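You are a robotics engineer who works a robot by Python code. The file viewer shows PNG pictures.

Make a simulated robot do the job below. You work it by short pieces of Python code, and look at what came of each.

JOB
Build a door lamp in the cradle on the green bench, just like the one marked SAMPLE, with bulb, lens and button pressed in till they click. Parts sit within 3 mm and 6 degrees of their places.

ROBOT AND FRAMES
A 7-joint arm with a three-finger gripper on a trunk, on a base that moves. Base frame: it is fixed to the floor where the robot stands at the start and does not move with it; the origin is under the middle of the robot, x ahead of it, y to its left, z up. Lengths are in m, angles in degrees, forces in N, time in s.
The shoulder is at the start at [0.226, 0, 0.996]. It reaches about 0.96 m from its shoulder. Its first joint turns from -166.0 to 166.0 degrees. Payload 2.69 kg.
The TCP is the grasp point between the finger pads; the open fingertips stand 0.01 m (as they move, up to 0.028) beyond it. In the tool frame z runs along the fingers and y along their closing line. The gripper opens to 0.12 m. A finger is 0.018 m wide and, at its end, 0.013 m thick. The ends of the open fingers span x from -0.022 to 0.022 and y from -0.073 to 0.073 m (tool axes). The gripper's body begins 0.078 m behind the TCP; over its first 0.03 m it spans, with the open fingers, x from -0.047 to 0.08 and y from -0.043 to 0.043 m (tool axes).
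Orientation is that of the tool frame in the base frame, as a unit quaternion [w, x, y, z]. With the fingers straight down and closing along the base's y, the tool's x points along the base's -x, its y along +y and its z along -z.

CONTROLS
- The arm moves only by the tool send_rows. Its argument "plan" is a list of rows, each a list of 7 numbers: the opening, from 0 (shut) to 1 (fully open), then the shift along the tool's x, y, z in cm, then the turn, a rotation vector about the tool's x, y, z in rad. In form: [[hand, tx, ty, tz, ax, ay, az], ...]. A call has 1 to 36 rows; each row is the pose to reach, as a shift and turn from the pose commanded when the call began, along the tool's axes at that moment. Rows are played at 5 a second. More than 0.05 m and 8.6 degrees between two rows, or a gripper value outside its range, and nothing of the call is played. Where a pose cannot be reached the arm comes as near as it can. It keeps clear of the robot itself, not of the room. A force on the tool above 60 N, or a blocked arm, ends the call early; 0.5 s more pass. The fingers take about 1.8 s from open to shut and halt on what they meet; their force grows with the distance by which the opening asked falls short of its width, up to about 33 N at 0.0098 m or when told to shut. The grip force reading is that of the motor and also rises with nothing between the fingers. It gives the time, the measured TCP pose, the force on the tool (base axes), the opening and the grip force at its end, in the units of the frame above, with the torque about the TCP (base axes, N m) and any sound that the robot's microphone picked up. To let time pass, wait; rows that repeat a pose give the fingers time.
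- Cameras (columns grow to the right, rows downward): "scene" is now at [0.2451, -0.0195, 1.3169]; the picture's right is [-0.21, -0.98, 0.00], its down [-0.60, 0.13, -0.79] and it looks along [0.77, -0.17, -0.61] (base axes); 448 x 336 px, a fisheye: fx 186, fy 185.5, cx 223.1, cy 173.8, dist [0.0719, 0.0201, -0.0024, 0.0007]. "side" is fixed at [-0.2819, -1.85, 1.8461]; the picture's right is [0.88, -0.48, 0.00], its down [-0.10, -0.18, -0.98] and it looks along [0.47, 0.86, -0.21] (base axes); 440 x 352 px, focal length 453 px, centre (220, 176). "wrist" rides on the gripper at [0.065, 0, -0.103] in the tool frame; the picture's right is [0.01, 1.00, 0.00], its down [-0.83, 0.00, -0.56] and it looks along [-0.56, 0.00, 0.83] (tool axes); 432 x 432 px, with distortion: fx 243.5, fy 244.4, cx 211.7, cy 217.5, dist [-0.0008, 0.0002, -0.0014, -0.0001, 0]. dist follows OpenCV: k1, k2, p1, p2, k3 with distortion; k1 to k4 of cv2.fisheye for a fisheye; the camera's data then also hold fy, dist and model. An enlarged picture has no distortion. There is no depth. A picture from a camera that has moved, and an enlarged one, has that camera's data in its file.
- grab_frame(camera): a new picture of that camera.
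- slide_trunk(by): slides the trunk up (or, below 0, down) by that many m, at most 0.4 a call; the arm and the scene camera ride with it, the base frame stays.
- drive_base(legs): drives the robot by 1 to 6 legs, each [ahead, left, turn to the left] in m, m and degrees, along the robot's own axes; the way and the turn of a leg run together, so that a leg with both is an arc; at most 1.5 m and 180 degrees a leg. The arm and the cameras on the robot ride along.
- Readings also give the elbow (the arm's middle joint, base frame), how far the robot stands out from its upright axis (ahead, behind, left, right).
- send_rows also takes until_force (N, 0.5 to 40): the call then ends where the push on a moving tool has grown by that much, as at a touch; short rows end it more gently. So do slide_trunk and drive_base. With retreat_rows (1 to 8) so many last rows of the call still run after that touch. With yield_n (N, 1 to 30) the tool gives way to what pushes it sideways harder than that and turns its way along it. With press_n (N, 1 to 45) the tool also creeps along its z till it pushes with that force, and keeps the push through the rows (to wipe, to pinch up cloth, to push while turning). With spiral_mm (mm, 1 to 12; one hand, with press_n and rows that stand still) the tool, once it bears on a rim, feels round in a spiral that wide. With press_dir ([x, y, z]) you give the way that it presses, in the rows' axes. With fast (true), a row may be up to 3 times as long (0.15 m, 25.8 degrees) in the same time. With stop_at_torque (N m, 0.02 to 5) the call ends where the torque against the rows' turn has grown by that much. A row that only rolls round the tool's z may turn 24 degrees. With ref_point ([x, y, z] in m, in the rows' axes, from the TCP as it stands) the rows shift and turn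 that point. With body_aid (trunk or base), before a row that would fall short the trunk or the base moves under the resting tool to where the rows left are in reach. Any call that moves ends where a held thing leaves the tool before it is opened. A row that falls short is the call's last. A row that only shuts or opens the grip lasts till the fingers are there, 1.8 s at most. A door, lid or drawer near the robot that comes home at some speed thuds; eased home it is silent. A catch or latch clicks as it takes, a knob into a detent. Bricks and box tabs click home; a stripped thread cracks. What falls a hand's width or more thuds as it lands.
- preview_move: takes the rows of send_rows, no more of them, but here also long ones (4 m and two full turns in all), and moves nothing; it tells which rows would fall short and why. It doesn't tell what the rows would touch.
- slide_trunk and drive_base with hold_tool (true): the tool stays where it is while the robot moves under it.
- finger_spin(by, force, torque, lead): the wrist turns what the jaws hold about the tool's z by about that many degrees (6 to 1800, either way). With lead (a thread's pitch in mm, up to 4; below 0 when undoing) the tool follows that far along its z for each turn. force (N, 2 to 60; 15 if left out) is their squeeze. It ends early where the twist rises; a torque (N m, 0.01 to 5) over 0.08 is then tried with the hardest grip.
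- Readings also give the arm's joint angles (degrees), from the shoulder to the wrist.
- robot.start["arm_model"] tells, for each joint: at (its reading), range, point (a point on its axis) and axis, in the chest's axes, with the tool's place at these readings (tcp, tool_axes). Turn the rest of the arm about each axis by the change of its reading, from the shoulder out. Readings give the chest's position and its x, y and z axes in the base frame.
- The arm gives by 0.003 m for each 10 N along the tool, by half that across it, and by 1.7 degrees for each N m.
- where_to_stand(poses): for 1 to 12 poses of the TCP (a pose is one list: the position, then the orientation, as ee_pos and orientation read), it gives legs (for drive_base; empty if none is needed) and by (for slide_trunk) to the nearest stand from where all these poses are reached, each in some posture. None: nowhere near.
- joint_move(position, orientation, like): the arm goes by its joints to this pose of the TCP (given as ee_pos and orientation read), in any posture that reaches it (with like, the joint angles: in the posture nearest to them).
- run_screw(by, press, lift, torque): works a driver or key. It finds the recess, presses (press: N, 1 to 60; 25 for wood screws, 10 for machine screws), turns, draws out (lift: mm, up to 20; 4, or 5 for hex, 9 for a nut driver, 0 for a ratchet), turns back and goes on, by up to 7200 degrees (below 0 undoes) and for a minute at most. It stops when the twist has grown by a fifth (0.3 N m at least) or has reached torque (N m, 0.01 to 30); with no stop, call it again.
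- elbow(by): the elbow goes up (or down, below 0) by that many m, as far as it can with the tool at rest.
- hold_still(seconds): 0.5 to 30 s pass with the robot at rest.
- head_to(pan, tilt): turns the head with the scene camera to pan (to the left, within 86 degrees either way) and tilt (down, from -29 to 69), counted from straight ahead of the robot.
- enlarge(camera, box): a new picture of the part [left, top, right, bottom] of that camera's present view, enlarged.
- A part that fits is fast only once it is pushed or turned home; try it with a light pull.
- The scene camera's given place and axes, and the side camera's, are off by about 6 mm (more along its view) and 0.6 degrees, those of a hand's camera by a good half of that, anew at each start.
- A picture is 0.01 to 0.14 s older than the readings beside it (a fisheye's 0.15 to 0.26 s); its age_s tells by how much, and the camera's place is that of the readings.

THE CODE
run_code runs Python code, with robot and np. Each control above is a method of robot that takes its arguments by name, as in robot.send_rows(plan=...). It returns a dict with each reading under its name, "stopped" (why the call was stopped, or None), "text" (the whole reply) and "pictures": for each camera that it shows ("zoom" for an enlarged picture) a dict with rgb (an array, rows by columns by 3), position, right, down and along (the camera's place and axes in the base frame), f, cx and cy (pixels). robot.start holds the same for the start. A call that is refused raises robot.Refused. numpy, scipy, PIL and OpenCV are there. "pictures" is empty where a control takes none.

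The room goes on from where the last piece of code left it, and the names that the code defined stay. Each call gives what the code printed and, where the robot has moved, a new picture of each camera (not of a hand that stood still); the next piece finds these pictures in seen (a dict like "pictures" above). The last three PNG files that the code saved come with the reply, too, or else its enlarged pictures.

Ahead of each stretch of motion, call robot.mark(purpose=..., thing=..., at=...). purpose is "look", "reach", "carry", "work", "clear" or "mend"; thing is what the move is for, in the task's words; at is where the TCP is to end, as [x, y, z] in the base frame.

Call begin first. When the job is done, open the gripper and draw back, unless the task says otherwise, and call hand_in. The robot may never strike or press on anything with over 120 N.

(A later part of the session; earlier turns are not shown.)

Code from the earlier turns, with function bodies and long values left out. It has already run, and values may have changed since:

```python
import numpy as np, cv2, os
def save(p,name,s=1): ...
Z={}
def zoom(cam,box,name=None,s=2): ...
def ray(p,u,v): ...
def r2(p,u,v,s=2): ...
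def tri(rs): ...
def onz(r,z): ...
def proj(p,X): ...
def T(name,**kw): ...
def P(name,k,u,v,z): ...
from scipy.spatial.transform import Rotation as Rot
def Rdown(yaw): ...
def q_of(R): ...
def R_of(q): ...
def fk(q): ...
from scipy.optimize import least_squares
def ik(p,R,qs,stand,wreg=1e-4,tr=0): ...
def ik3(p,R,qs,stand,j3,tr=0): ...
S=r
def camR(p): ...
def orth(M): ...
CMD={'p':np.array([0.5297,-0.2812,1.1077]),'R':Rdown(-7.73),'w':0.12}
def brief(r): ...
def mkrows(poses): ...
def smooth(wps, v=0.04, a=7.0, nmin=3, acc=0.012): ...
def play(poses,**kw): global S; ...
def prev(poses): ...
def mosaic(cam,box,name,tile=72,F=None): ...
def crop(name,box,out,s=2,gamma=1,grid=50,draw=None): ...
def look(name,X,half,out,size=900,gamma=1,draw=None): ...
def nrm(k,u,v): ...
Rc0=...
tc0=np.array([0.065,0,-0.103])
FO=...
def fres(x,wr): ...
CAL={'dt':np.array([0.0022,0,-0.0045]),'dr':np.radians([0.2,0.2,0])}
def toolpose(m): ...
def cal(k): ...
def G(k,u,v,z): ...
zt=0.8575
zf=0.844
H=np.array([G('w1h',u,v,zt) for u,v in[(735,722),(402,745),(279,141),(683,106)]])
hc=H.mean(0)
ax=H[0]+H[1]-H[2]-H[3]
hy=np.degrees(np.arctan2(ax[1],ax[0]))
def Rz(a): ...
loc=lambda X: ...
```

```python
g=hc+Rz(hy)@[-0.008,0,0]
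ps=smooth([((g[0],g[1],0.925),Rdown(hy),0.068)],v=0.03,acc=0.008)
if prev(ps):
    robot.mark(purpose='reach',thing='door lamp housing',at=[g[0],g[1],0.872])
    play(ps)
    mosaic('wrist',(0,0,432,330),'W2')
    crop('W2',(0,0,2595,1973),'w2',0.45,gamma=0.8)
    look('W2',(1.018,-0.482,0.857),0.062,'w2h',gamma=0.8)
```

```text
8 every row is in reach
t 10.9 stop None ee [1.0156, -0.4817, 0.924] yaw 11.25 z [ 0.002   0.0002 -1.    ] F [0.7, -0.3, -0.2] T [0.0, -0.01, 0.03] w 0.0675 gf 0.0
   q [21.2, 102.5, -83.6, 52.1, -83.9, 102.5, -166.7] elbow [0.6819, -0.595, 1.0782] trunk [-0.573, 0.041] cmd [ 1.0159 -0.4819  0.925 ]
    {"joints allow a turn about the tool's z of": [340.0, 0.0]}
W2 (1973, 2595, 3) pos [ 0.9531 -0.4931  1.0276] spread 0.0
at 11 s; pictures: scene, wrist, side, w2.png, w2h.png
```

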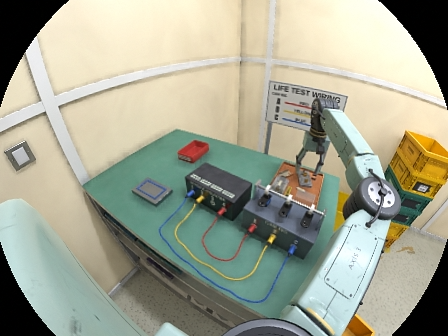

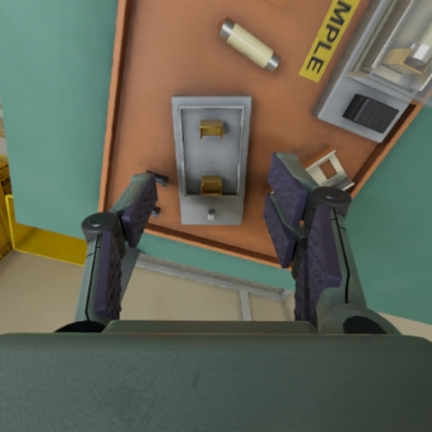

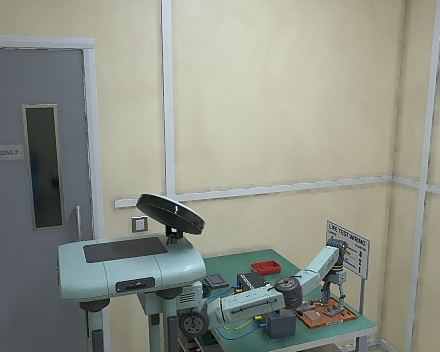

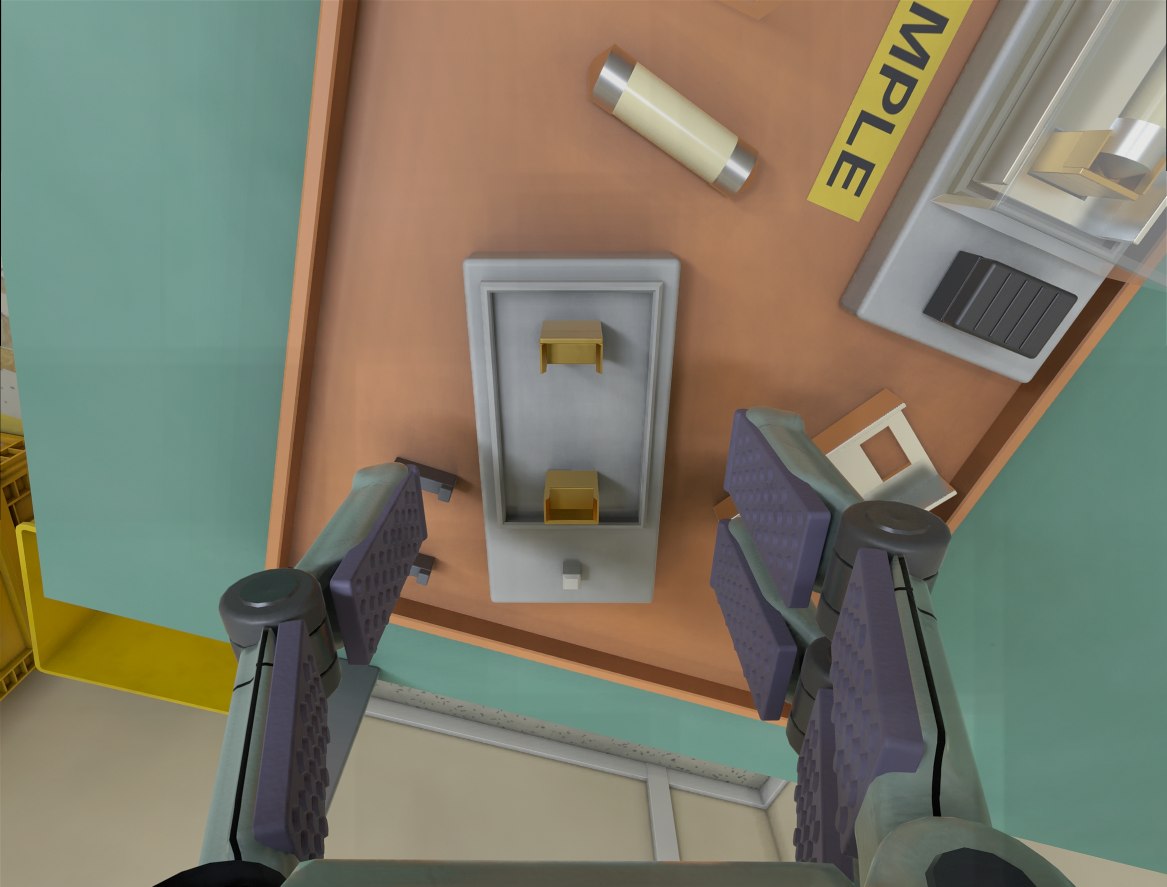

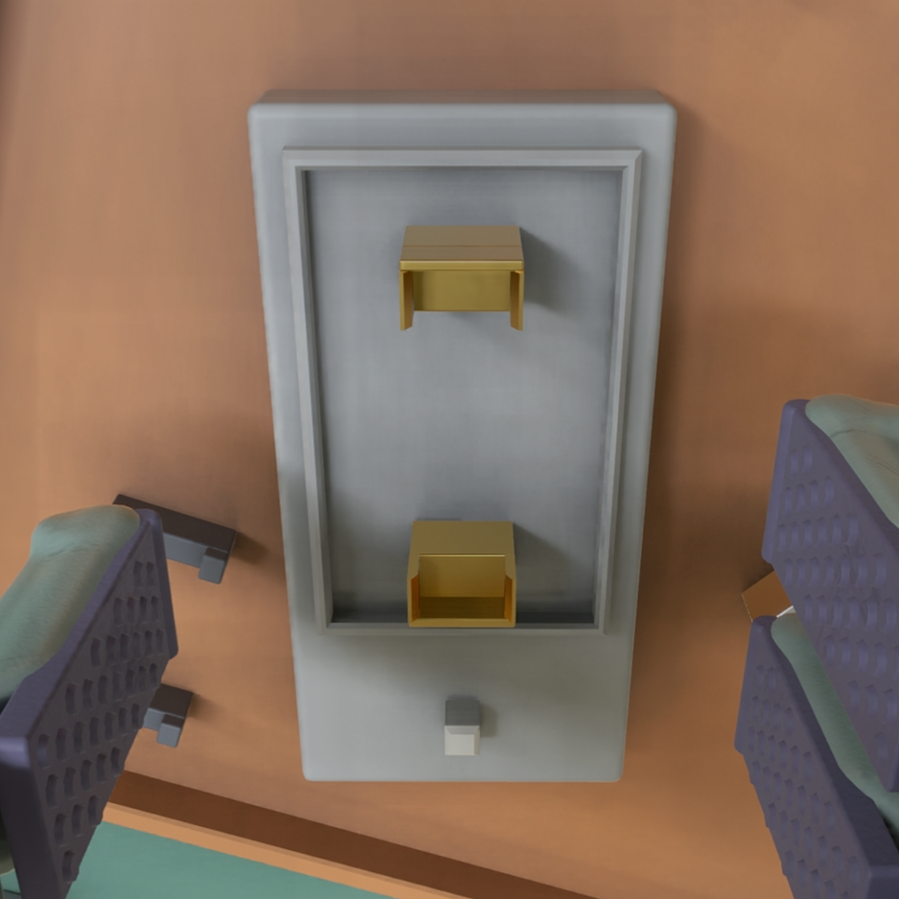

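```python
crop('W2',(680,980,1020,1520),'f2l',2,gamma=0.5)
crop('W2',(1540,880,1900,1640),'f2r',1.5,gamma=0.5)
crop('W2',(1260,0,2595,1150),'w2s',0.9,gamma=0.8)
def T2(name,**kw):
    x,e=tri([ray(cal(k),*v) for k,v in kw.items()]); print(name,x,np.round(e,5),np.round(loc(x),1)); return x
T2('c1',w1h=(735,722),w2h=(623,782));T2('c2',w1h=(402,745),w2h=(303,781));T2('c3',w1h=(279,141),w2h=(247,106));T2('c4',w1h=(683,106),w2h=(678,107))
T2('clipA1',w1h=(439,228),w2h=(406,226));T2('clipA2',w1h=(546,219),w2h=(520,226));T2('clipB1',w1h=(481,486),w2h=(413,521));T2('clipB2',w1h=(580,479),w2h=(513,521))
T2('clipAt',w1h=(426,289),w2h=(400,262));T2('clipAt',w1h=(538,279),w2h=(524,262));T2('clipBt',w1h=(478,597),w2h=(410,627));T2('clipBt',w1h=(580,591),w2h=(514,627))
T2('rest',w1h=(309,494),w2h=(237,531));T2('rest top',w1h=(295,555),w2h=(221,583));T2('refl',w1h=(845,515),w2h=(741,596))
T2('stem top',w1h=(540,713),w2h=(446,755));
```

```text
c1 [ 1.0617 -0.4463  0.8646] [0. 0.] [43.9 25.9  7.1]
c2 [ 1.078  -0.4959  0.8564] [0.0002 0.0002] [ 50.1 -26.   -1.1]
c3 [ 0.9767 -0.5147  0.8664] [0.0004 0.0004] [-52.9 -24.4   8.9]
c4 [ 0.9671 -0.4654  0.8645] [0.0005 0.0005] [-52.6  25.8   7. ]
clipA1 [ 0.986  -0.4943  0.8666] [0.0004 0.0004] [-39.8  -6.3   9.1]
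clipA2 [ 0.9833 -0.4809  0.8665] [0.0003 0.0003] [-39.8   7.5   9. ]
clipB1 [ 1.0246 -0.4866  0.865 ] [0.0004 0.0004] [-0.5 -6.3  7.5]
clipB2 [ 1.0214 -0.4731  0.8658] [0.0003 0.0003] [-0.9  7.5  8.3]
clipAt [ 0.9862 -0.4943  0.8835] [0.0004 0.0004] [-39.6  -6.2  26. ]
clipAt [ 0.9835 -0.4809  0.8832] [0.0003 0.0003] [-39.6   7.4  25.7]
clipBt [ 1.033  -0.4851  0.8798] [0.0001 0.0001] [ 8.1 -6.5 22.3]
clipBt [ 1.0296 -0.4717  0.8811] [0.0001 0.0001] [ 7.4  7.3 23.6]
rest [ 1.0381 -0.512   0.8503] [0.0003 0.0003] [  7.7 -33.8  -7.2]
rest top [ 1.0412 -0.5123  0.8617] [0.0003 0.0003] [ 10.8 -34.7   4.2]
refl [ 1.0335 -0.4333  0.8491] [0. 0.] [18.9 44.2 -8.4]
stem top [ 1.0587 -0.4753  0.8704] [0.0002 0.0002] [35.2 -2.  12.9]
at 11 s; pictures: f2l.png, f2r.png, w2s.png
```

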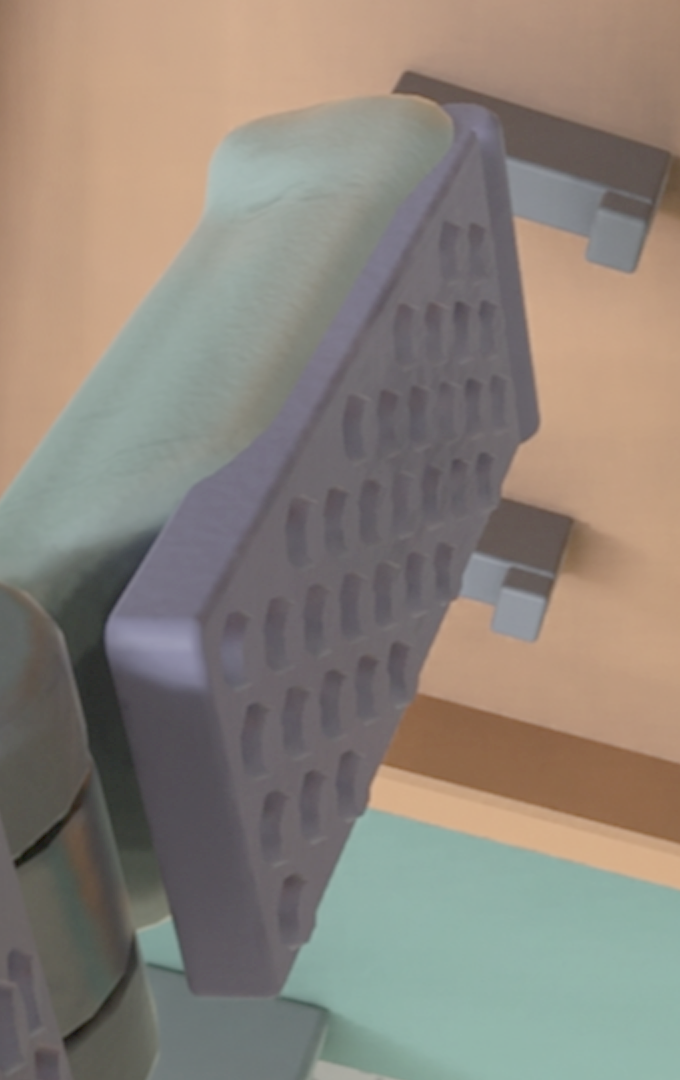

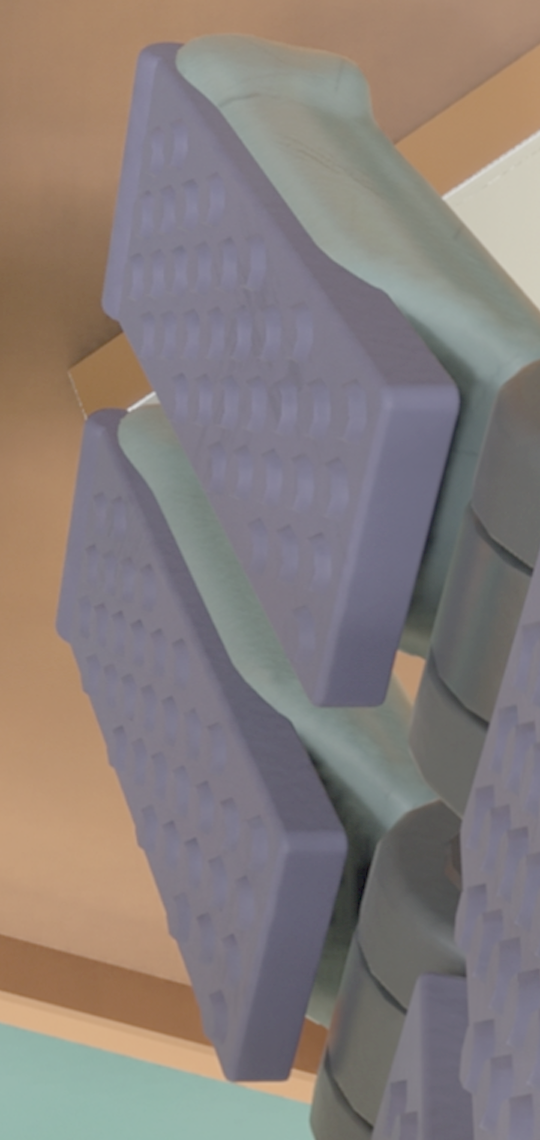

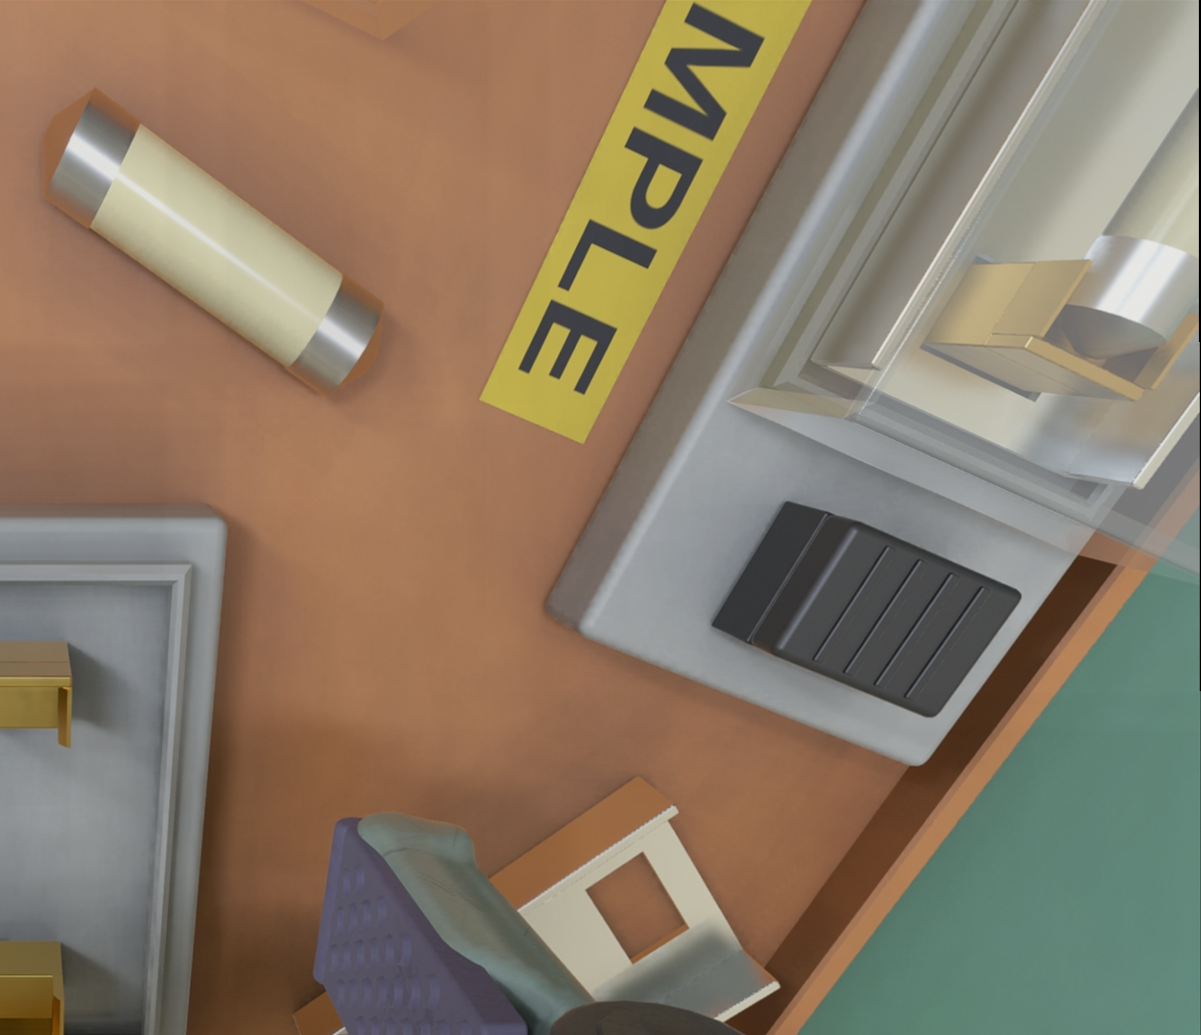

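```python
FO2=[('f2l',499,108,0,1,-1,1),('f2l',541,432,0,-1,-1,1),('f2l',199,630,0,1,-1,0),('f2l',281,997,0,-1,-1,0),
('f2r',140,46,1,1,1,1),('f2r',101,314,1,-1,1,1),('f2r',385,393,1,1,1,0),('f2r',314,707,1,-1,1,0),
('f2r',87,411,-1,1,1,1),('f2r',56,635,-1,-1,1,1),('f2r',285,840,-1,1,1,0),('f2r',227,1082,-1,-1,1,0)]
FS=[(FO,0.1198),(FO2,0.0675)]
def fres2(dt,dr,pr,zs,FS):
    t=tc0+dt;R=Rot.from_rotvec(dr).as_matrix()@Rc0;L,lip,hw,xc,off=pr;o=[]
    for (F_,w),zt_ in zip(FS,zs):
        for k,u,v,c,sx,sy,tip in F_:
            X=np.array([c*xc+sx*hw,sy*(w/2+off+(0 if tip else lip)),zt_ if tip else zt_-L]);d=R.T@(X-t);o+=list((d[:2]/d[2]-nrm(k,u,v))*1460/2)
    return np.array(o)
s=least_squares(lambda x:np.r_[fres2(x[:3],x[3:6],x[6:11],[0.01,x[11]],FS),x[3:6]/0.005],[0,0,0,0,0,0,0.045,0.001,0.009,0.013,0,0.025],x_scale=1e-3)
print(s.x[:3]*1000,np.degrees(s.x[3:6]),s.x[6:]*1000,np.std(s.fun));print(np.sqrt(np.diag(np.linalg.inv(s.jac.T@s.jac)))*1000)
for k in ('wristC','wfloor'): Z[k].update(cam='wrist',ee=np.array(robot.start['ee_pos']))
Z['wrig'].update(cam='wrist',ee=np.array([0.5299, -0.2813, 1.1079]))
OBS={
'lab1':dict(w1l=(644,705),w2s=(480,400),sceneT2=(327,452)),'lab2':dict(w1l=(721,723),w2s=(584,443),sceneT2=(279,439),sideA=(640,364)),
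'rh1':dict(w1r=(635,224),w2s=(644,852)),'rh2':dict(w1r=(564,280),w2s=(585,890)),'rh3':dict(w1r=(659,374),w2s=(632,963)),'rh4':dict(w1r=(729,319),w2s=(690,927)),
'rw1':dict(w1r=(853,404),w2s=(780,987),sideB=(52,143)),'rb1':dict(w1r=(607,123),w2s=(638,776)),
'rw2':dict(w1r=(401,738),sceneT2=(279,211),sideB=(326,163),sceneT=(178,297)),'rw3':dict(w1r=(179,545),sceneT2=(354,264),sideB=(337,240),sceneT=(289,320)),
'c1':dict(w1h=(735,722),w2h=(623,782),sceneT2=(410,222),sceneT=(290,264),sideB=(490,228)),
'c2':dict(w1h=(402,745),w2h=(303,781),sceneT2=(571,239),sceneT=(430,234),sideB=(691,319)),
'c3':dict(w1h=(279,141),w2h=(247,106),sceneT2=(624,435),sceneT=(636,373),sideB=(403,470)),
'c4':dict(w1h=(683,106),w2h=(678,107),sceneT2=(441,414),sideB=(198,376)),
'A1':dict(w1h=(439,228),w2h=(406,226),sceneT2=(553,393),sideB=(369,410)),'A2':dict(w1h=(546,219),w2h=(520,226),sceneT2=(503,387),sideB=(312,384)),
'B1':dict(w1h=(481,486),w2h=(413,521),sceneT2=(536,313),sideB=(489,349)),'B2':dict(w1h=(580,479),w2h=(513,521),sceneT2=(487,308),sideB=(431,323)),
'At1':dict(w1h=(426,289),w2h=(400,262)),'At2':dict(w1h=(538,279),w2h=(524,262)),'Bt1':dict(w1h=(478,597),w2h=(410,627)),'Bt2':dict(w1h=(580,591),w2h=(514,627)),
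'rest':dict(w1h=(309,494),w2h=(237,531)),
'pnl':dict(sceneC=(126,589),wristC=(729,339),sideC=(172,233)),'pfl':dict(sceneC=(193,301),wristC=(724,590),sideC=(494,178)),
'pnr':dict(wristC=(101,289),sideC=(368,451)),'pfr':dict(wristC=(150,549),sideC=(700,391)),
'bnl':dict(sceneC=(211,518),wristC=(655,392),sideC=(245,232)),'bfl':dict(sceneC=(251,324),wristC=(654,564),sideC=(466,194)),
'bfr':dict(sceneC=(711,288),wristC=(205,531),sideC=(623,358)),'bnr':dict(wristC=(175,353),sideC=(396,399)),
'rigL':dict(sign=(170,758),wrig=(776,577),sideR=(401,176))}
mosaic('scene',(128,168,178,212),'S2',tile=44)
look('S2',(0.715,0.04,0.86),0.09,'s2c');
```

```text
[ 2.8511  0.0124 -5.2034] [ 0.2229  0.0691 -0.0068] [45.8163  1.7904  8.9079 12.949   0.1018 25.7431] 0.8337541274169209
[0.2796 0.2618 0.524  1.5021 2.6096 1.2616 0.2899 0.1203 0.047  0.0611
 0.1816 0.1568]
S2 (452, 508, 3) pos [ 0.3722 -0.4095  1.3162] spread 0.0
at 11 s; pictures: s2c.png
```

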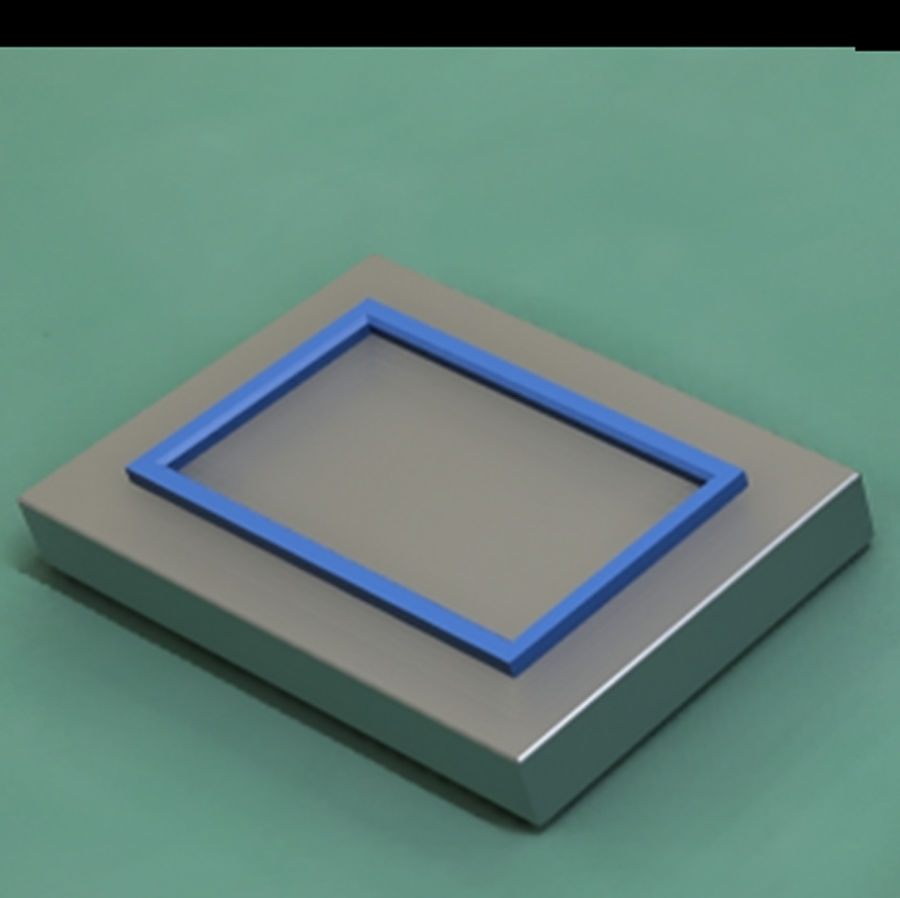

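```python
for n,uv in dict(pnl=(18,502),pfl=(372,253),pfr=(858,474),pnr=(519,762),bnl=(124,469),bfl=(368,297),bfr=(745,471),bnr=(510,661)).items(): OBS[n]['s2c']=uv
def camtype(k):
    m=Z[k]
    if m.get('cam'): return m['cam']
    return 'side' if m['position'][1]<-1.5 else 'scene'
def BA(OBS,FS,planes=[],verbose=True):
    names=list(OBS);ks=sorted({k for o in OBS.values() for k in o})
    vid={};
    for k in ks: vid.setdefault((camtype(k),)+tuple(np.round(Z[k]['position'],3)),[]).append(k)
    views=list(vid);vi={k:i for i,v in enumerate(views) for k in vid[v]}
    X0=np.array([tri([ray(cal(k),*uv) for k,uv in OBS[n].items()])[0] if 0 else tri([(ray(cal(k),*uv) if 'cmd' in Z[k] else r2(Z[k],*uv)) for k,uv in OBS[n].items()])[0] for n in names])
    ob=[]
    for j,n in enumerate(names):
        for k,(u,v) in OBS[n].items():
            if 'cmd' in Z[k]: ob.append((j,vi[k],*nrm(k,u,v),Z[k]['f']/1.5))
            else: ob.append((j,vi[k],*nrm(k,(u+.5)/2,(v+.5)/2),Z[k]['f']*2/2.0))
    ob=np.array(ob);J=ob[:,0].astype(int);V=ob[:,1].astype(int)
    nf=len(FS)-1;nv=len(views);base=[toolpose(Z[vid[v][0]]) if v[0]=='wrist' else (np.array(Z[vid[v][0]]['position']),orth(camR(Z[vid[v][0]]))) for v in views]
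    def unpack(x):
        pv=x[23+nf:23+nf+6*nv].reshape(-1,6);X=X0+x[23+nf+6*nv:].reshape(-1,3);C=[];Rs=[]
        for i,v in enumerate(views):
            p,R=base[i];p=p+pv[i,:3];R=Rot.from_rotvec(pv[i,3:]).as_matrix()@R
            if v[0]=='wrist': C.append(p+R@(tc0+x[:3]));Rs.append(R@Rot.from_rotvec(x[3:6]).as_matrix()@Rc0)
            else:
                e=x[11:17] if v[0]=='scene' else x[17:23];C.append(p+R@e[:3]);Rs.append(R@Rot.from_rotvec(e[3:]).as_matrix())
        return pv,X,np.array(C),np.array(Rs)
    def f(x):
        pv,X,C,Rs=unpack(x);d=np.einsum('nij,ni->nj',Rs[V],X[J]-C[V])
        r=((d[:,:2]/d[:,2:]-ob[:,2:4])*ob[:,4:5]).ravel()
        pl=[(X[[names.index(n) for n in g],2]-X[[names.index(n) for n in g],2].mean())/0.0002 for g in planes]
        return np.r_[r,fres2(x[:3],x[3:6],x[6:11],[0.01]+list(x[23:23+nf]),FS),x[:3]/0.004,x[3:6]/0.005,x[11:14]/0.007,x[14:17]/0.01,x[17:20]/0.007,x[20:23]/0.01,(pv/[.0004,.0004,.0004,.001,.001,.001]).ravel(),np.concatenate(pl) if pl else []]
    x0=np.zeros(23+nf+6*nv+X0.size);x0[6:11]=[0.0458,0.0018,0.0089,0.013,0];x0[23:23+nf]=0.026
    s=least_squares(f,x0,x_scale=1e-3,loss='soft_l1',f_scale=1.5);x=s.x;pv,X,C,Rs=unpack(x)
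    sd=np.sqrt(np.diag(np.linalg.inv(s.jac.T@s.jac)))
    print('wrist',x[:3]*1e3,np.degrees(x[3:6]),'sd',sd[:3]*1e3,np.degrees(sd[3:6]));print('fing',x[6:11]*1e3,x[23:23+nf]*1e3)
    print('scene',x[11:14]*1e3,np.degrees(x[14:17]),'side',x[17:20]*1e3,np.degrees(x[20:23]),'rms',np.std(s.fun[:2*len(ob)]))
    for i,v in enumerate(views): print(vid[v][:2],pv[i,:3]*1e3,np.degrees(pv[i,3:]))
    if verbose:
        for j,n in enumerate(names): print(n,X[j],np.round(sd[23+nf+6*nv+3*j:][:3]*1e3,1),np.round(np.abs(s.fun[:2*len(ob)].reshape(-1,2)[J==j]).max(),1))
    return dict(x=x,X=dict(zip(names,X)),cams={v:(C[i],Rs[i]) for i,v in enumerate(views)})
PL=[['lab1','lab2','rest','rb1'],['c1','c2','c3','c4','A1','A2','B1','B2'],['At1','At2','Bt1','Bt2'],['pnl','pfl','pnr','pfr'],['bnl','bfl','bfr','bnr'],['rh1','rh2','rh3','rh4'],['rw1','rw2','rw3']]
B=BA(OBS,FS,PL)
```

```text
wrist [ 2.8134  0.1522 -5.1922] [0.2615 0.0849 0.0404] sd [0.2675 0.2165 0.4726] [0.0732 0.1123 0.0614]
fing [45.8175  1.7983  8.8913 12.9474  0.0884] [25.7598]
scene [-5.0354 -4.3654 -6.2948] [0.348  0.1314 0.3114] side [-2.8156  0.9286 -5.8169] [ 0.2622 -0.115   0.0209] rms 0.5459922750526136
['s2c', 'sceneT2'] [ 0.1485 -0.05   -0.004 ] [-0.0072 -0.0079 -0.0425]
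['sceneC', 'sceneT'] [-0.0897  0.1458  0.0243] [ 0.011  -0.0014  0.0389]
['sideA', 'sideB'] [-0.0159 -0.0106  0.0005] [ 0.0024 -0.0008  0.0011]
['w1h', 'w1l'] [ 0.0535 -0.2841 -0.0905] [-0.031   0.0023  0.0253]
['w2h', 'w2s'] [-0.0441  0.3747  0.0659] [ 0.0279  0.011  -0.025 ]
['wrig'] [-0.0389 -0.0107 -0.0491] [ 0.0006  0.0055 -0.0016]
['wristC'] [-0.0099 -0.1348  0.0524] [-0.0025 -0.0077 -0.0229]
lab1 [ 0.9496 -0.4387  0.855 ] [0.5 0.4 0.8] 0.9
lab2 [ 0.9513 -0.4249  0.8549] [0.5 0.4 0.8] 0.9
rh1 [ 0.996  -0.3956  0.8564] [0.5 0.5 0.9] 0.2
rh2 [ 1.0028 -0.401   0.8564] [0.6 0.5 0.9] 0.6
rh3 [ 1.0119 -0.3894  0.8564] [0.6 0.5 0.9] 0.5
rh4 [ 1.0051 -0.3841  0.8564] [0.6 0.5 0.9] 0.6
rw1 [ 1.0074 -0.3739  0.8668] [0.6 0.5 0.8] 1.1
rb1 [ 0.9867 -0.4004  0.8549] [0.5 0.5 0.8] 0.5
rw2 [ 1.051  -0.4085  0.8669] [0.7 0.5 0.8] 1.1
rw3 [ 1.0304 -0.4346  0.8669] [0.6 0.4 0.8] 0.9
c1 [ 1.0593 -0.4472  0.8687] [0.7 0.4 0.8] 1.2
c2 [ 1.069  -0.4956  0.8688] [0.7 0.4 0.8] 1.4
c3 [ 0.9761 -0.5146  0.8687] [0.5 0.4 0.8] 1.5
c4 [ 0.9662 -0.4659  0.8685] [0.5 0.4 0.8] 2.2
A1 [ 0.9853 -0.4944  0.8689] [0.5 0.4 0.8] 0.9
A2 [ 0.9826 -0.481   0.8689] [0.5 0.4 0.8] 0.8
B1 [ 1.0229 -0.4868  0.8689] [0.6 0.4 0.8] 1.8
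B2 [ 1.0201 -0.4734  0.8689] [0.6 0.4 0.8] 0.8
At1 [ 0.9854 -0.4943  0.886 ] [0.5 0.4 1. ] 0.2
At2 [ 0.9826 -0.4811  0.886 ] [0.5 0.4 1. ] 0.3
Bt1 [ 1.0295 -0.4853  0.886 ] [0.7 0.4 1. ] 0.9
Bt2 [ 1.0269 -0.4722  0.886 ] [0.7 0.4 1. ] 0.3
rest [ 1.0358 -0.5117  0.855 ] [0.6 0.4 0.8] 0.4
pnl [0.6715 0.1147 0.8686] [1.  0.8 1. ] 1.0
pfl [0.7604 0.1057 0.8686] [1.  0.8 1. ] 1.0
pnr [ 0.6568 -0.0232  0.8686] [0.9 0.8 1. ] 0.5
pfr [ 0.7449 -0.0329  0.8687] [0.9 0.8 1. ] 0.7
bnl [0.6838 0.0973 0.8731] [1.  0.8 1. ] 0.6
bfl [0.7446 0.0909 0.8731] [1.  0.8 1. ] 0.7
bfr [ 0.7328 -0.0155  0.8731] [0.9 0.7 1. ] 0.5
bnr [ 0.6727 -0.0087  0.8732] [0.9 0.8 1. ] 0.9
rigL [ 0.7548 -0.3371  0.9983] [1.2 0.7 1.1] 0.3
at 11 s; pictures: none, as the robot has not moved
```

```python
CAL.update(dt=B['x'][:3].copy(),dr=np.radians([0.26,0.12,0.04]))
def tipz(w): return 0.028-0.059+np.sqrt(0.059**2-(w/2-0.0175)**2)
print([tipz(w) for w in(0.12,0.0675,0.05,0.01,0)])
def yaw_of(R): return np.degrees(np.arctan2(-R[1,0],-R[0,0]))
zt=0.8682;zf=0.8543
H=np.array([G('w2h',u,v,zt) for u,v in[(623,782),(303,781),(247,106),(678,107)]])
hc=H.mean(0);ax=H[0]+H[1]-H[2]-H[3];hy=np.degrees(np.arctan2(ax[1],ax[0]));print(hc,hy,np.linalg.norm(ax)/2,np.linalg.norm(H[0]-H[1]),np.linalg.norm(H[2]-H[3]))
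pt,Rt=toolpose(Z['W2']);print(pt,yaw_of(Rt),loc(pt))
print('rim',[loc(G('w2h',u,v,zt+0.003)) for u,v in[(605,633),(318,633),(283,152),(641,152)]])
print('clip base',[loc(G('w2h',u,v,zt)) for u,v in[(406,226),(520,226),(413,521),(513,521)]])
print('clip top',[loc(G('w2h',u,v,zt+0.0172)) for u,v in[(400,262),(524,262),(410,627),(514,627),(402,330),(523,330)]])
print('stem',[loc(G('w2h',u,v,zt)) for u,v in[(446,701),(479,701)]],[loc(G('w2h',u,v,zt+0.006)) for u,v in[(446,755),(477,755)]])
g=hc+Rz(hy)@[-0.006,0,0];g[2]=zf+0.007+tipz(0.05)
tgt=CMD['p']+(g-pt);print(g,tgt)
ps=smooth([(tgt+[0,0,0.018],Rdown(hy),0.064),(tgt,Rdown(hy),0.064)],v=0.006,acc=0.004)
if prev(ps):
    robot.mark(purpose='reach',thing='door lamp housing',at=list(g))
    r=play(ps,until_force=8)
    if r['stopped'] is None:
        play([(CMD['p'],CMD['R'],0.043)]*2)
    mosaic('wrist',(72,72,360,330),'W3')
    crop('W3',(0,0,1730,1550),'w3',0.65,gamma=0.8)
    zoom('side',[308,290,358,330],'sd')
```

```text
[np.float64(0.009923709509280804), np.float64(0.025718052681663887), np.float64(0.027521363620476243), np.float64(0.026660645157680987), np.float64(0.025344919912978842)]
[ 1.0179 -0.4813  0.8682] 11.554775780393511 0.09526110616829277 0.04989783874090292 0.04959170920878537
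[ 1.0163 -0.4812  0.9246] 11.269907344164094 [-1.5565  0.3479 56.3565]
rim [array([19.5707, 20.2036,  3.    ]), array([ 19.6995, -20.549 ,   3.    ]), array([-43.2845, -20.6205,   3.    ]), array([-43.2987,  20.5482,   3.    ])]
clip base [array([-34.5756,  -6.8081,   0.    ]), array([-34.5853,   6.9472,   0.    ]), array([ 3.8312, -6.8108,  0.    ]), array([3.7983, 6.9025, 0.    ])]
clip top [array([-34.4662,  -6.7199,  17.2   ]), array([-34.4783,   6.8774,  17.2   ]), array([10.9487, -6.6837, 17.2   ]), array([10.9068,  6.7462, 17.2   ]), array([-27.0738,  -6.6985,  17.2   ]), array([-27.0909,   6.9533,  17.2   ])]
stem [array([32.8695, -2.5135,  0.    ]), array([32.8514,  2.4232,  0.    ])] [array([38.5574, -2.4514,  6.    ]), array([38.5386,  2.1422,  6.    ])]
[ 1.012  -0.4825  0.8888] [ 1.0117 -0.4832  0.8893]
8 every row is in reach
t 12.8 stop None ee [1.0114, -0.4844, 0.8897] yaw 11.25 z [ 0.0022 -0.0018 -1.    ] F [-0.2, -0.3, -0.1] T [0.0, 0.02, -0.01] w 0.0645 gf 0.1
   q [23.7, 99.7, -84.6, 57.2, -84.8, 99.7, -164.6] elbow [0.6806, -0.609, 1.0615] trunk [-0.573, 0.041] cmd [ 1.0117 -0.4832  0.8893]
    {"joints allow a turn about the tool's z of": [340.0, 0.0]}
t 14.0 stop None ee [1.0114, -0.4844, 0.8898] yaw 11.82 z [ 0.0022 -0.0018 -1.    ] F [-0.2, 0.9, -0.1] T [-0.02, 0.01, -0.03] w 0.05 gf 21.7
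   q [23.7, 99.7, -84.6, 57.2, -84.8, 99.7, -165.1] elbow [0.6806, -0.609, 1.0615] trunk [-0.573, 0.041] cmd [ 1.0117 -0.4832  0.8893]
    {'mean force': [-0.22, 0.1, 0.08], "joints allow a turn about the tool's z of": [340.0, 0.0]}
W3 (1543, 1729, 3) pos [ 0.9471 -0.4967  0.9912] spread 0.0
at 14 s; pictures: scene, wrist, side, w3.png, sd.png
```

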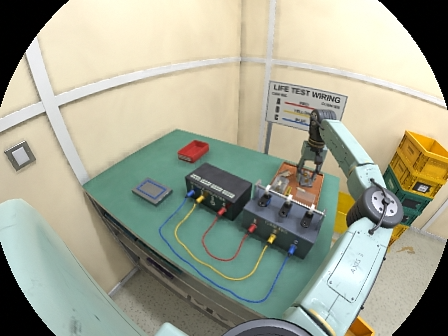

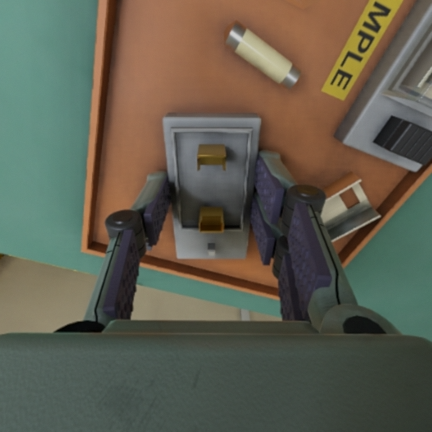

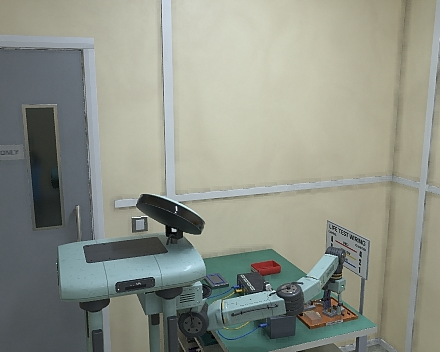

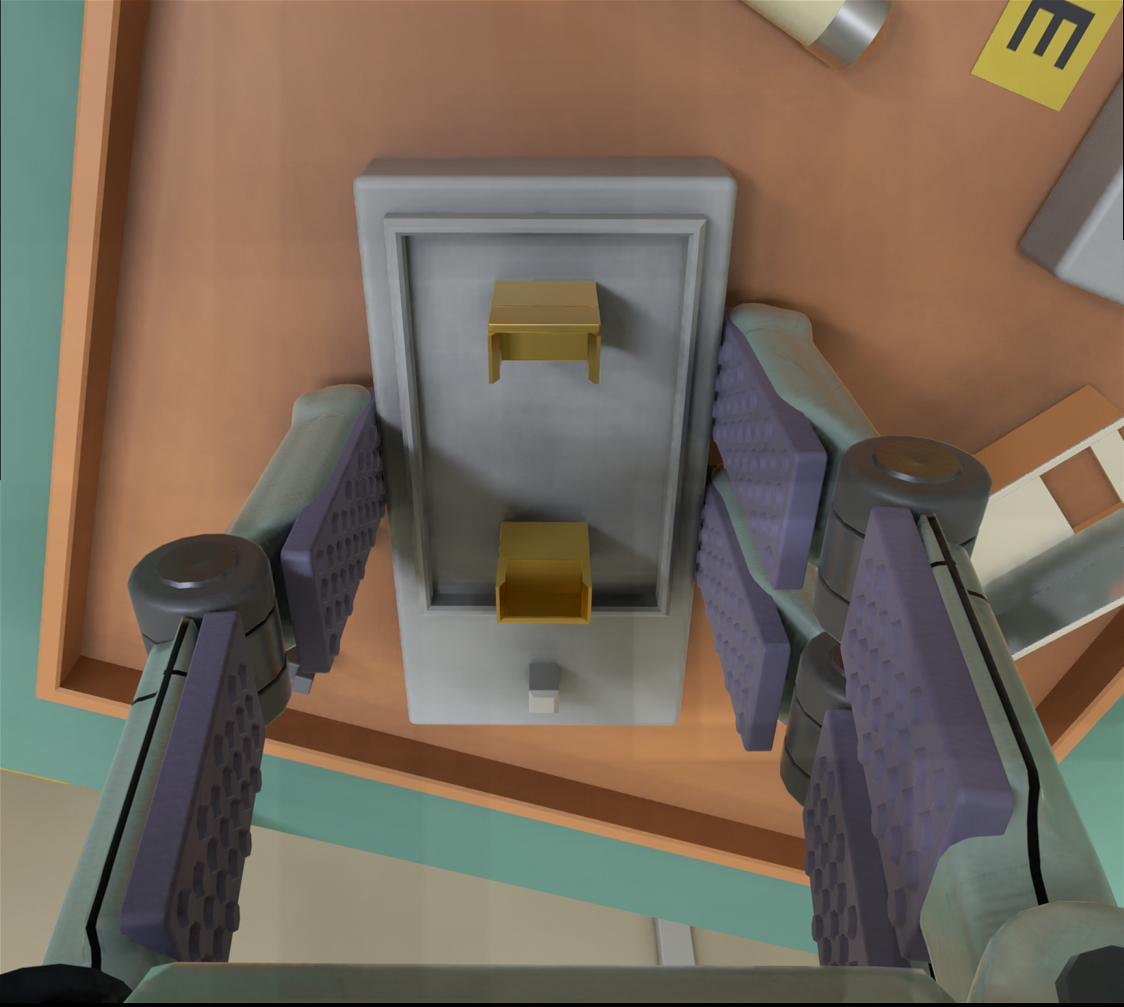

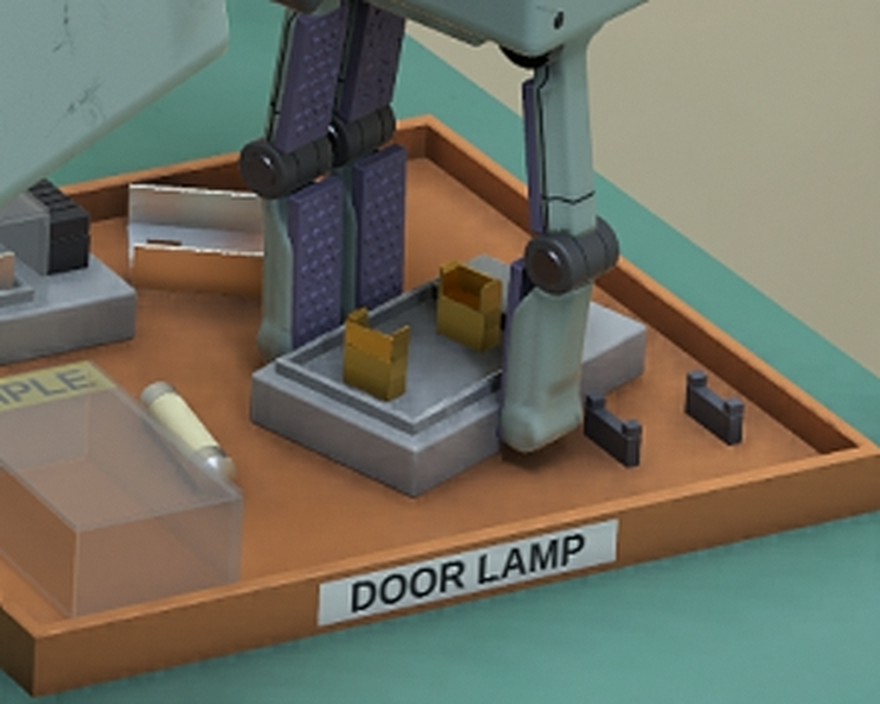

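```python
HM=dict(c1=(47.7,24.9,0),c2=(47.7,-24.9,0),c3=(-47.7,-24.9,0),c4=(-47.7,24.9,0),r1=(19.65,20.5,3),r2=(19.65,-20.5,3),r3=(-43.3,-20.5,3),r4=(-43.3,20.5,3),
 A1=(-34.55,-6.85,0),A2=(-34.55,6.85,0),B1=(3.8,-6.85,0),B2=(3.8,6.85,0),At1=(-34.5,-6.8,17.2),At2=(-34.5,6.8,17.2),Bt1=(10.93,-6.75,17.2),Bt2=(10.93,6.75,17.2))
def fitpose(obs,p0,yaw0,free=(1,1,1,0,0,1),show=True):
    # obs: list of (view,(u,v),model point mm); returns the world pose
    fr=np.array(free,bool);cams={k:cal(k) for k,_,_ in obs}
    def un(x):
        y=np.zeros(6);y[fr]=x;return np.array(p0)+y[:3],Rz(yaw0)@Rot.from_rotvec(y[3:]).as_matrix(),y
    def f(x):
        p,R,_=un(x);return np.concatenate([proj(cams[k],p+R@np.array(M)/1000)-uv for k,uv,M in obs])
    s=least_squares(f,np.zeros(fr.sum()),x_scale=1e-3);p,R,y=un(s.x)
    if show: print('pose',p,'yaw %.2f'%(yaw0+np.degrees(y[5])),'tilt',np.degrees(y[3:5]),'rms px %.2f'%np.std(s.fun),'max %.1f'%np.abs(s.fun).max())
    return p,R
o3=dict(c1=(677,726),c2=(409,724),c3=(354,179),c4=(737,180),r1=(669,615),r2=(417,614),r3=(385,219),r4=(706,221),A1=(494,280),A2=(596,281),B1=(502,521),B2=(587,521),At1=(488,324),At2=(601,325),Bt1=(498,623),Bt2=(590,623))
ph,Rh=fitpose([('w3',o3[k],HM[k]) for k in o3],hc,hy,free=(1,1,1,1,1,1))
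ph,Rh=fitpose([('w3',o3[k],HM[k]) for k in o3],hc,hy)
pt,Rt=toolpose(Z['W3']);print(pt,yaw_of(Rt),'in tool',Rt.T@(ph-pt))
STAND=(0.1338,-0.4262,-7.75)
def simarm(ps,q=None,step=2):
    q=np.array(S['joint angles'] if q is None else q,float)
    for i,(p,R,w) in enumerate(ps):
        q,e,el=ik(p,R,q,STAND)
        if i%step==0 or i==len(ps)-1: print(np.round(p,3),round(yaw_of(R)),np.round(q),round(e,4),np.round(el,3))
    return q
bl=np.array([B['X'][k] for k in('bnl','bfl','bfr','bnr')]);cc=bl.mean(0);ax=bl[2]+bl[3]-bl[0]-bl[1];cy=np.degrees(np.arctan2(ax[1],ax[0]));print(cc,cy)
g=cc+Rz(cy)@[-0.006,0,0]
ps=smooth([(CMD['p']+[0,0,0.05],CMD['R'],0.043),((0.985,-0.42,1.015),Rdown(-5),0.043),((0.86,-0.2,1.035),Rdown(-50),0.043),((g[0]+0.02,g[1]-0.03,1.0),Rdown(cy+6),0.043),((g[0],g[1],0.96),Rdown(cy),0.043)])
prev(ps);simarm(ps);
```

```text
pose [ 1.0175 -0.4828  0.8683] yaw 11.68 tilt [-0.1095 -0.0752] rms px 1.01 max 2.8
pose [ 1.0174 -0.4828  0.8683] yaw 11.69 tilt [0. 0.] rms px 1.02 max 2.8
[ 1.0111 -0.484   0.8892] 11.674874143670372 in tool [-0.0065 -0.0001  0.0209]
[0.7085 0.041  0.8731] -96.14941814756249
22 every row is in reach
[ 1.012 -0.483  0.897] 12 [  23.  100.  -84.   57.  -84.  100. -165.] 0.0 [ 0.68  -0.609  1.064]
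[ 1.011 -0.482  0.948] 11 [  21.  104.  -83.   51.  -83.  104. -167.] 0.0 [ 0.68  -0.594  1.09 ]
[ 0.993 -0.439  1.006] 0 [  18.  109.  -81.   51.  -80.  109. -151.] 0.0 [ 0.679 -0.571  1.12 ]
[ 0.965 -0.381  1.022] -14 [  16.  111.  -80.   58.  -77.  109. -128.] 0.0 [ 0.678 -0.561  1.132]
[ 0.929 -0.316  1.03 ] -27 [  14.  113.  -80.   65.  -73.  108. -104.] 0.0 [ 0.678 -0.545  1.142]
[ 0.889 -0.249  1.034] -40 [  9. 115. -80.  70. -69. 107. -82.] 0.0 [ 0.679 -0.519  1.152]
[ 0.85  -0.183  1.035] -53 [  3. 117. -82.  71. -66. 105. -61.] 0.0 [ 0.679 -0.483  1.162]
[ 0.811 -0.116  1.03 ] -66 [ -5. 118. -85.  71. -65. 103. -42.] 0.0 [ 0.676 -0.438  1.168]
[ 0.771 -0.05   1.02 ] -78 [-14. 119. -88.  69. -64. 101. -24.] 0.0 [ 0.669 -0.386  1.169]
[0.731 0.013 1.002] -89 [-24. 118. -92.  65. -64. 100.  -8.] 0.0 [ 0.655 -0.332  1.162]
[0.712 0.043 0.967] -95 [-28. 115. -95.  65. -65.  96.   1.] 0.0 [ 0.652 -0.31   1.148]
[0.709 0.047 0.96 ] -96 [-29. 115. -96.  65. -65.  96.   2.] 0.0 [ 0.652 -0.307  1.145]
at 14 s; pictures: scene, wrist, side
```

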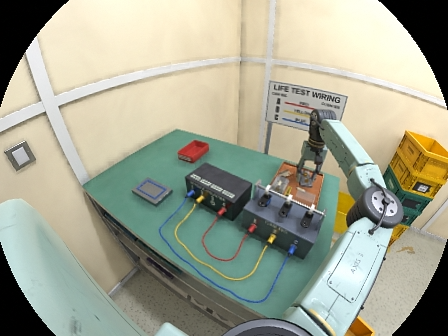

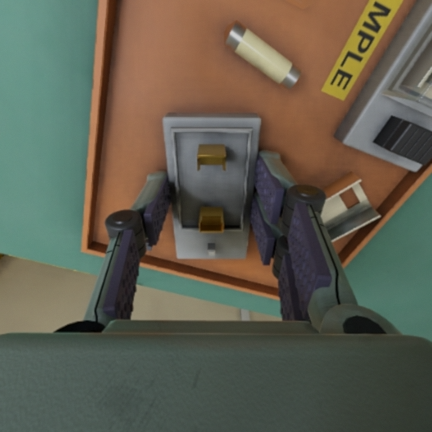

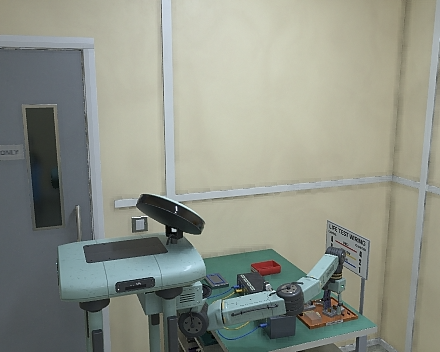

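```python
g=cc+Rz(cy)@[-0.0065,0,0]
ps=smooth([(CMD['p']+[0,0,0.05],CMD['R'],0.043),((0.985,-0.42,1.015),Rdown(-5),0.043),((0.86,-0.2,1.035),Rdown(-50),0.043),((g[0]+0.02,g[1]-0.03,1.0),Rdown(cy+6),0.043),((g[0],g[1],0.925),Rdown(cy),0.043)],acc=0.01)
if prev(ps):
    robot.mark(purpose='carry',thing='door lamp housing',at=[g[0],g[1],0.9035])
    play(ps)
    mosaic('wrist',(72,0,360,330),'W4')
    crop('W4',(0,300,1730,1900),'w4',0.65,gamma=0.8)
    mosaic('scene',(128,150,178,212),'S4',tile=44)
    look('S4',(0.715,0.04,0.875),0.09,'s4c');
```

```text
23 every row is in reach
t 19.0 stop None ee [0.7074, 0.0469, 0.925] yaw -96.16 z [-0.001   0.0071 -1.    ] F [-0.3, -0.3, -0.6] T [0.01, 0.01, -0.02] w 0.05 gf 21.9
   q [-27.3, 112.0, -95.4, 68.7, -67.5, 92.8, 4.1] elbow [0.6615, -0.3112, 1.1265] trunk [-0.573, 0.041] cmd [0.7092 0.0474 0.925 ]
    {"joints allow a turn about the tool's z of": [170.0, -170.0]}
W4 (1972, 1729, 3) pos [0.714  0.1114 1.028 ] spread 0.0
S4 (627, 513, 3) pos [ 0.3723 -0.4095  1.3162] spread 0.0
at 19 s; pictures: scene, wrist, side, w4.png, s4c.png
```

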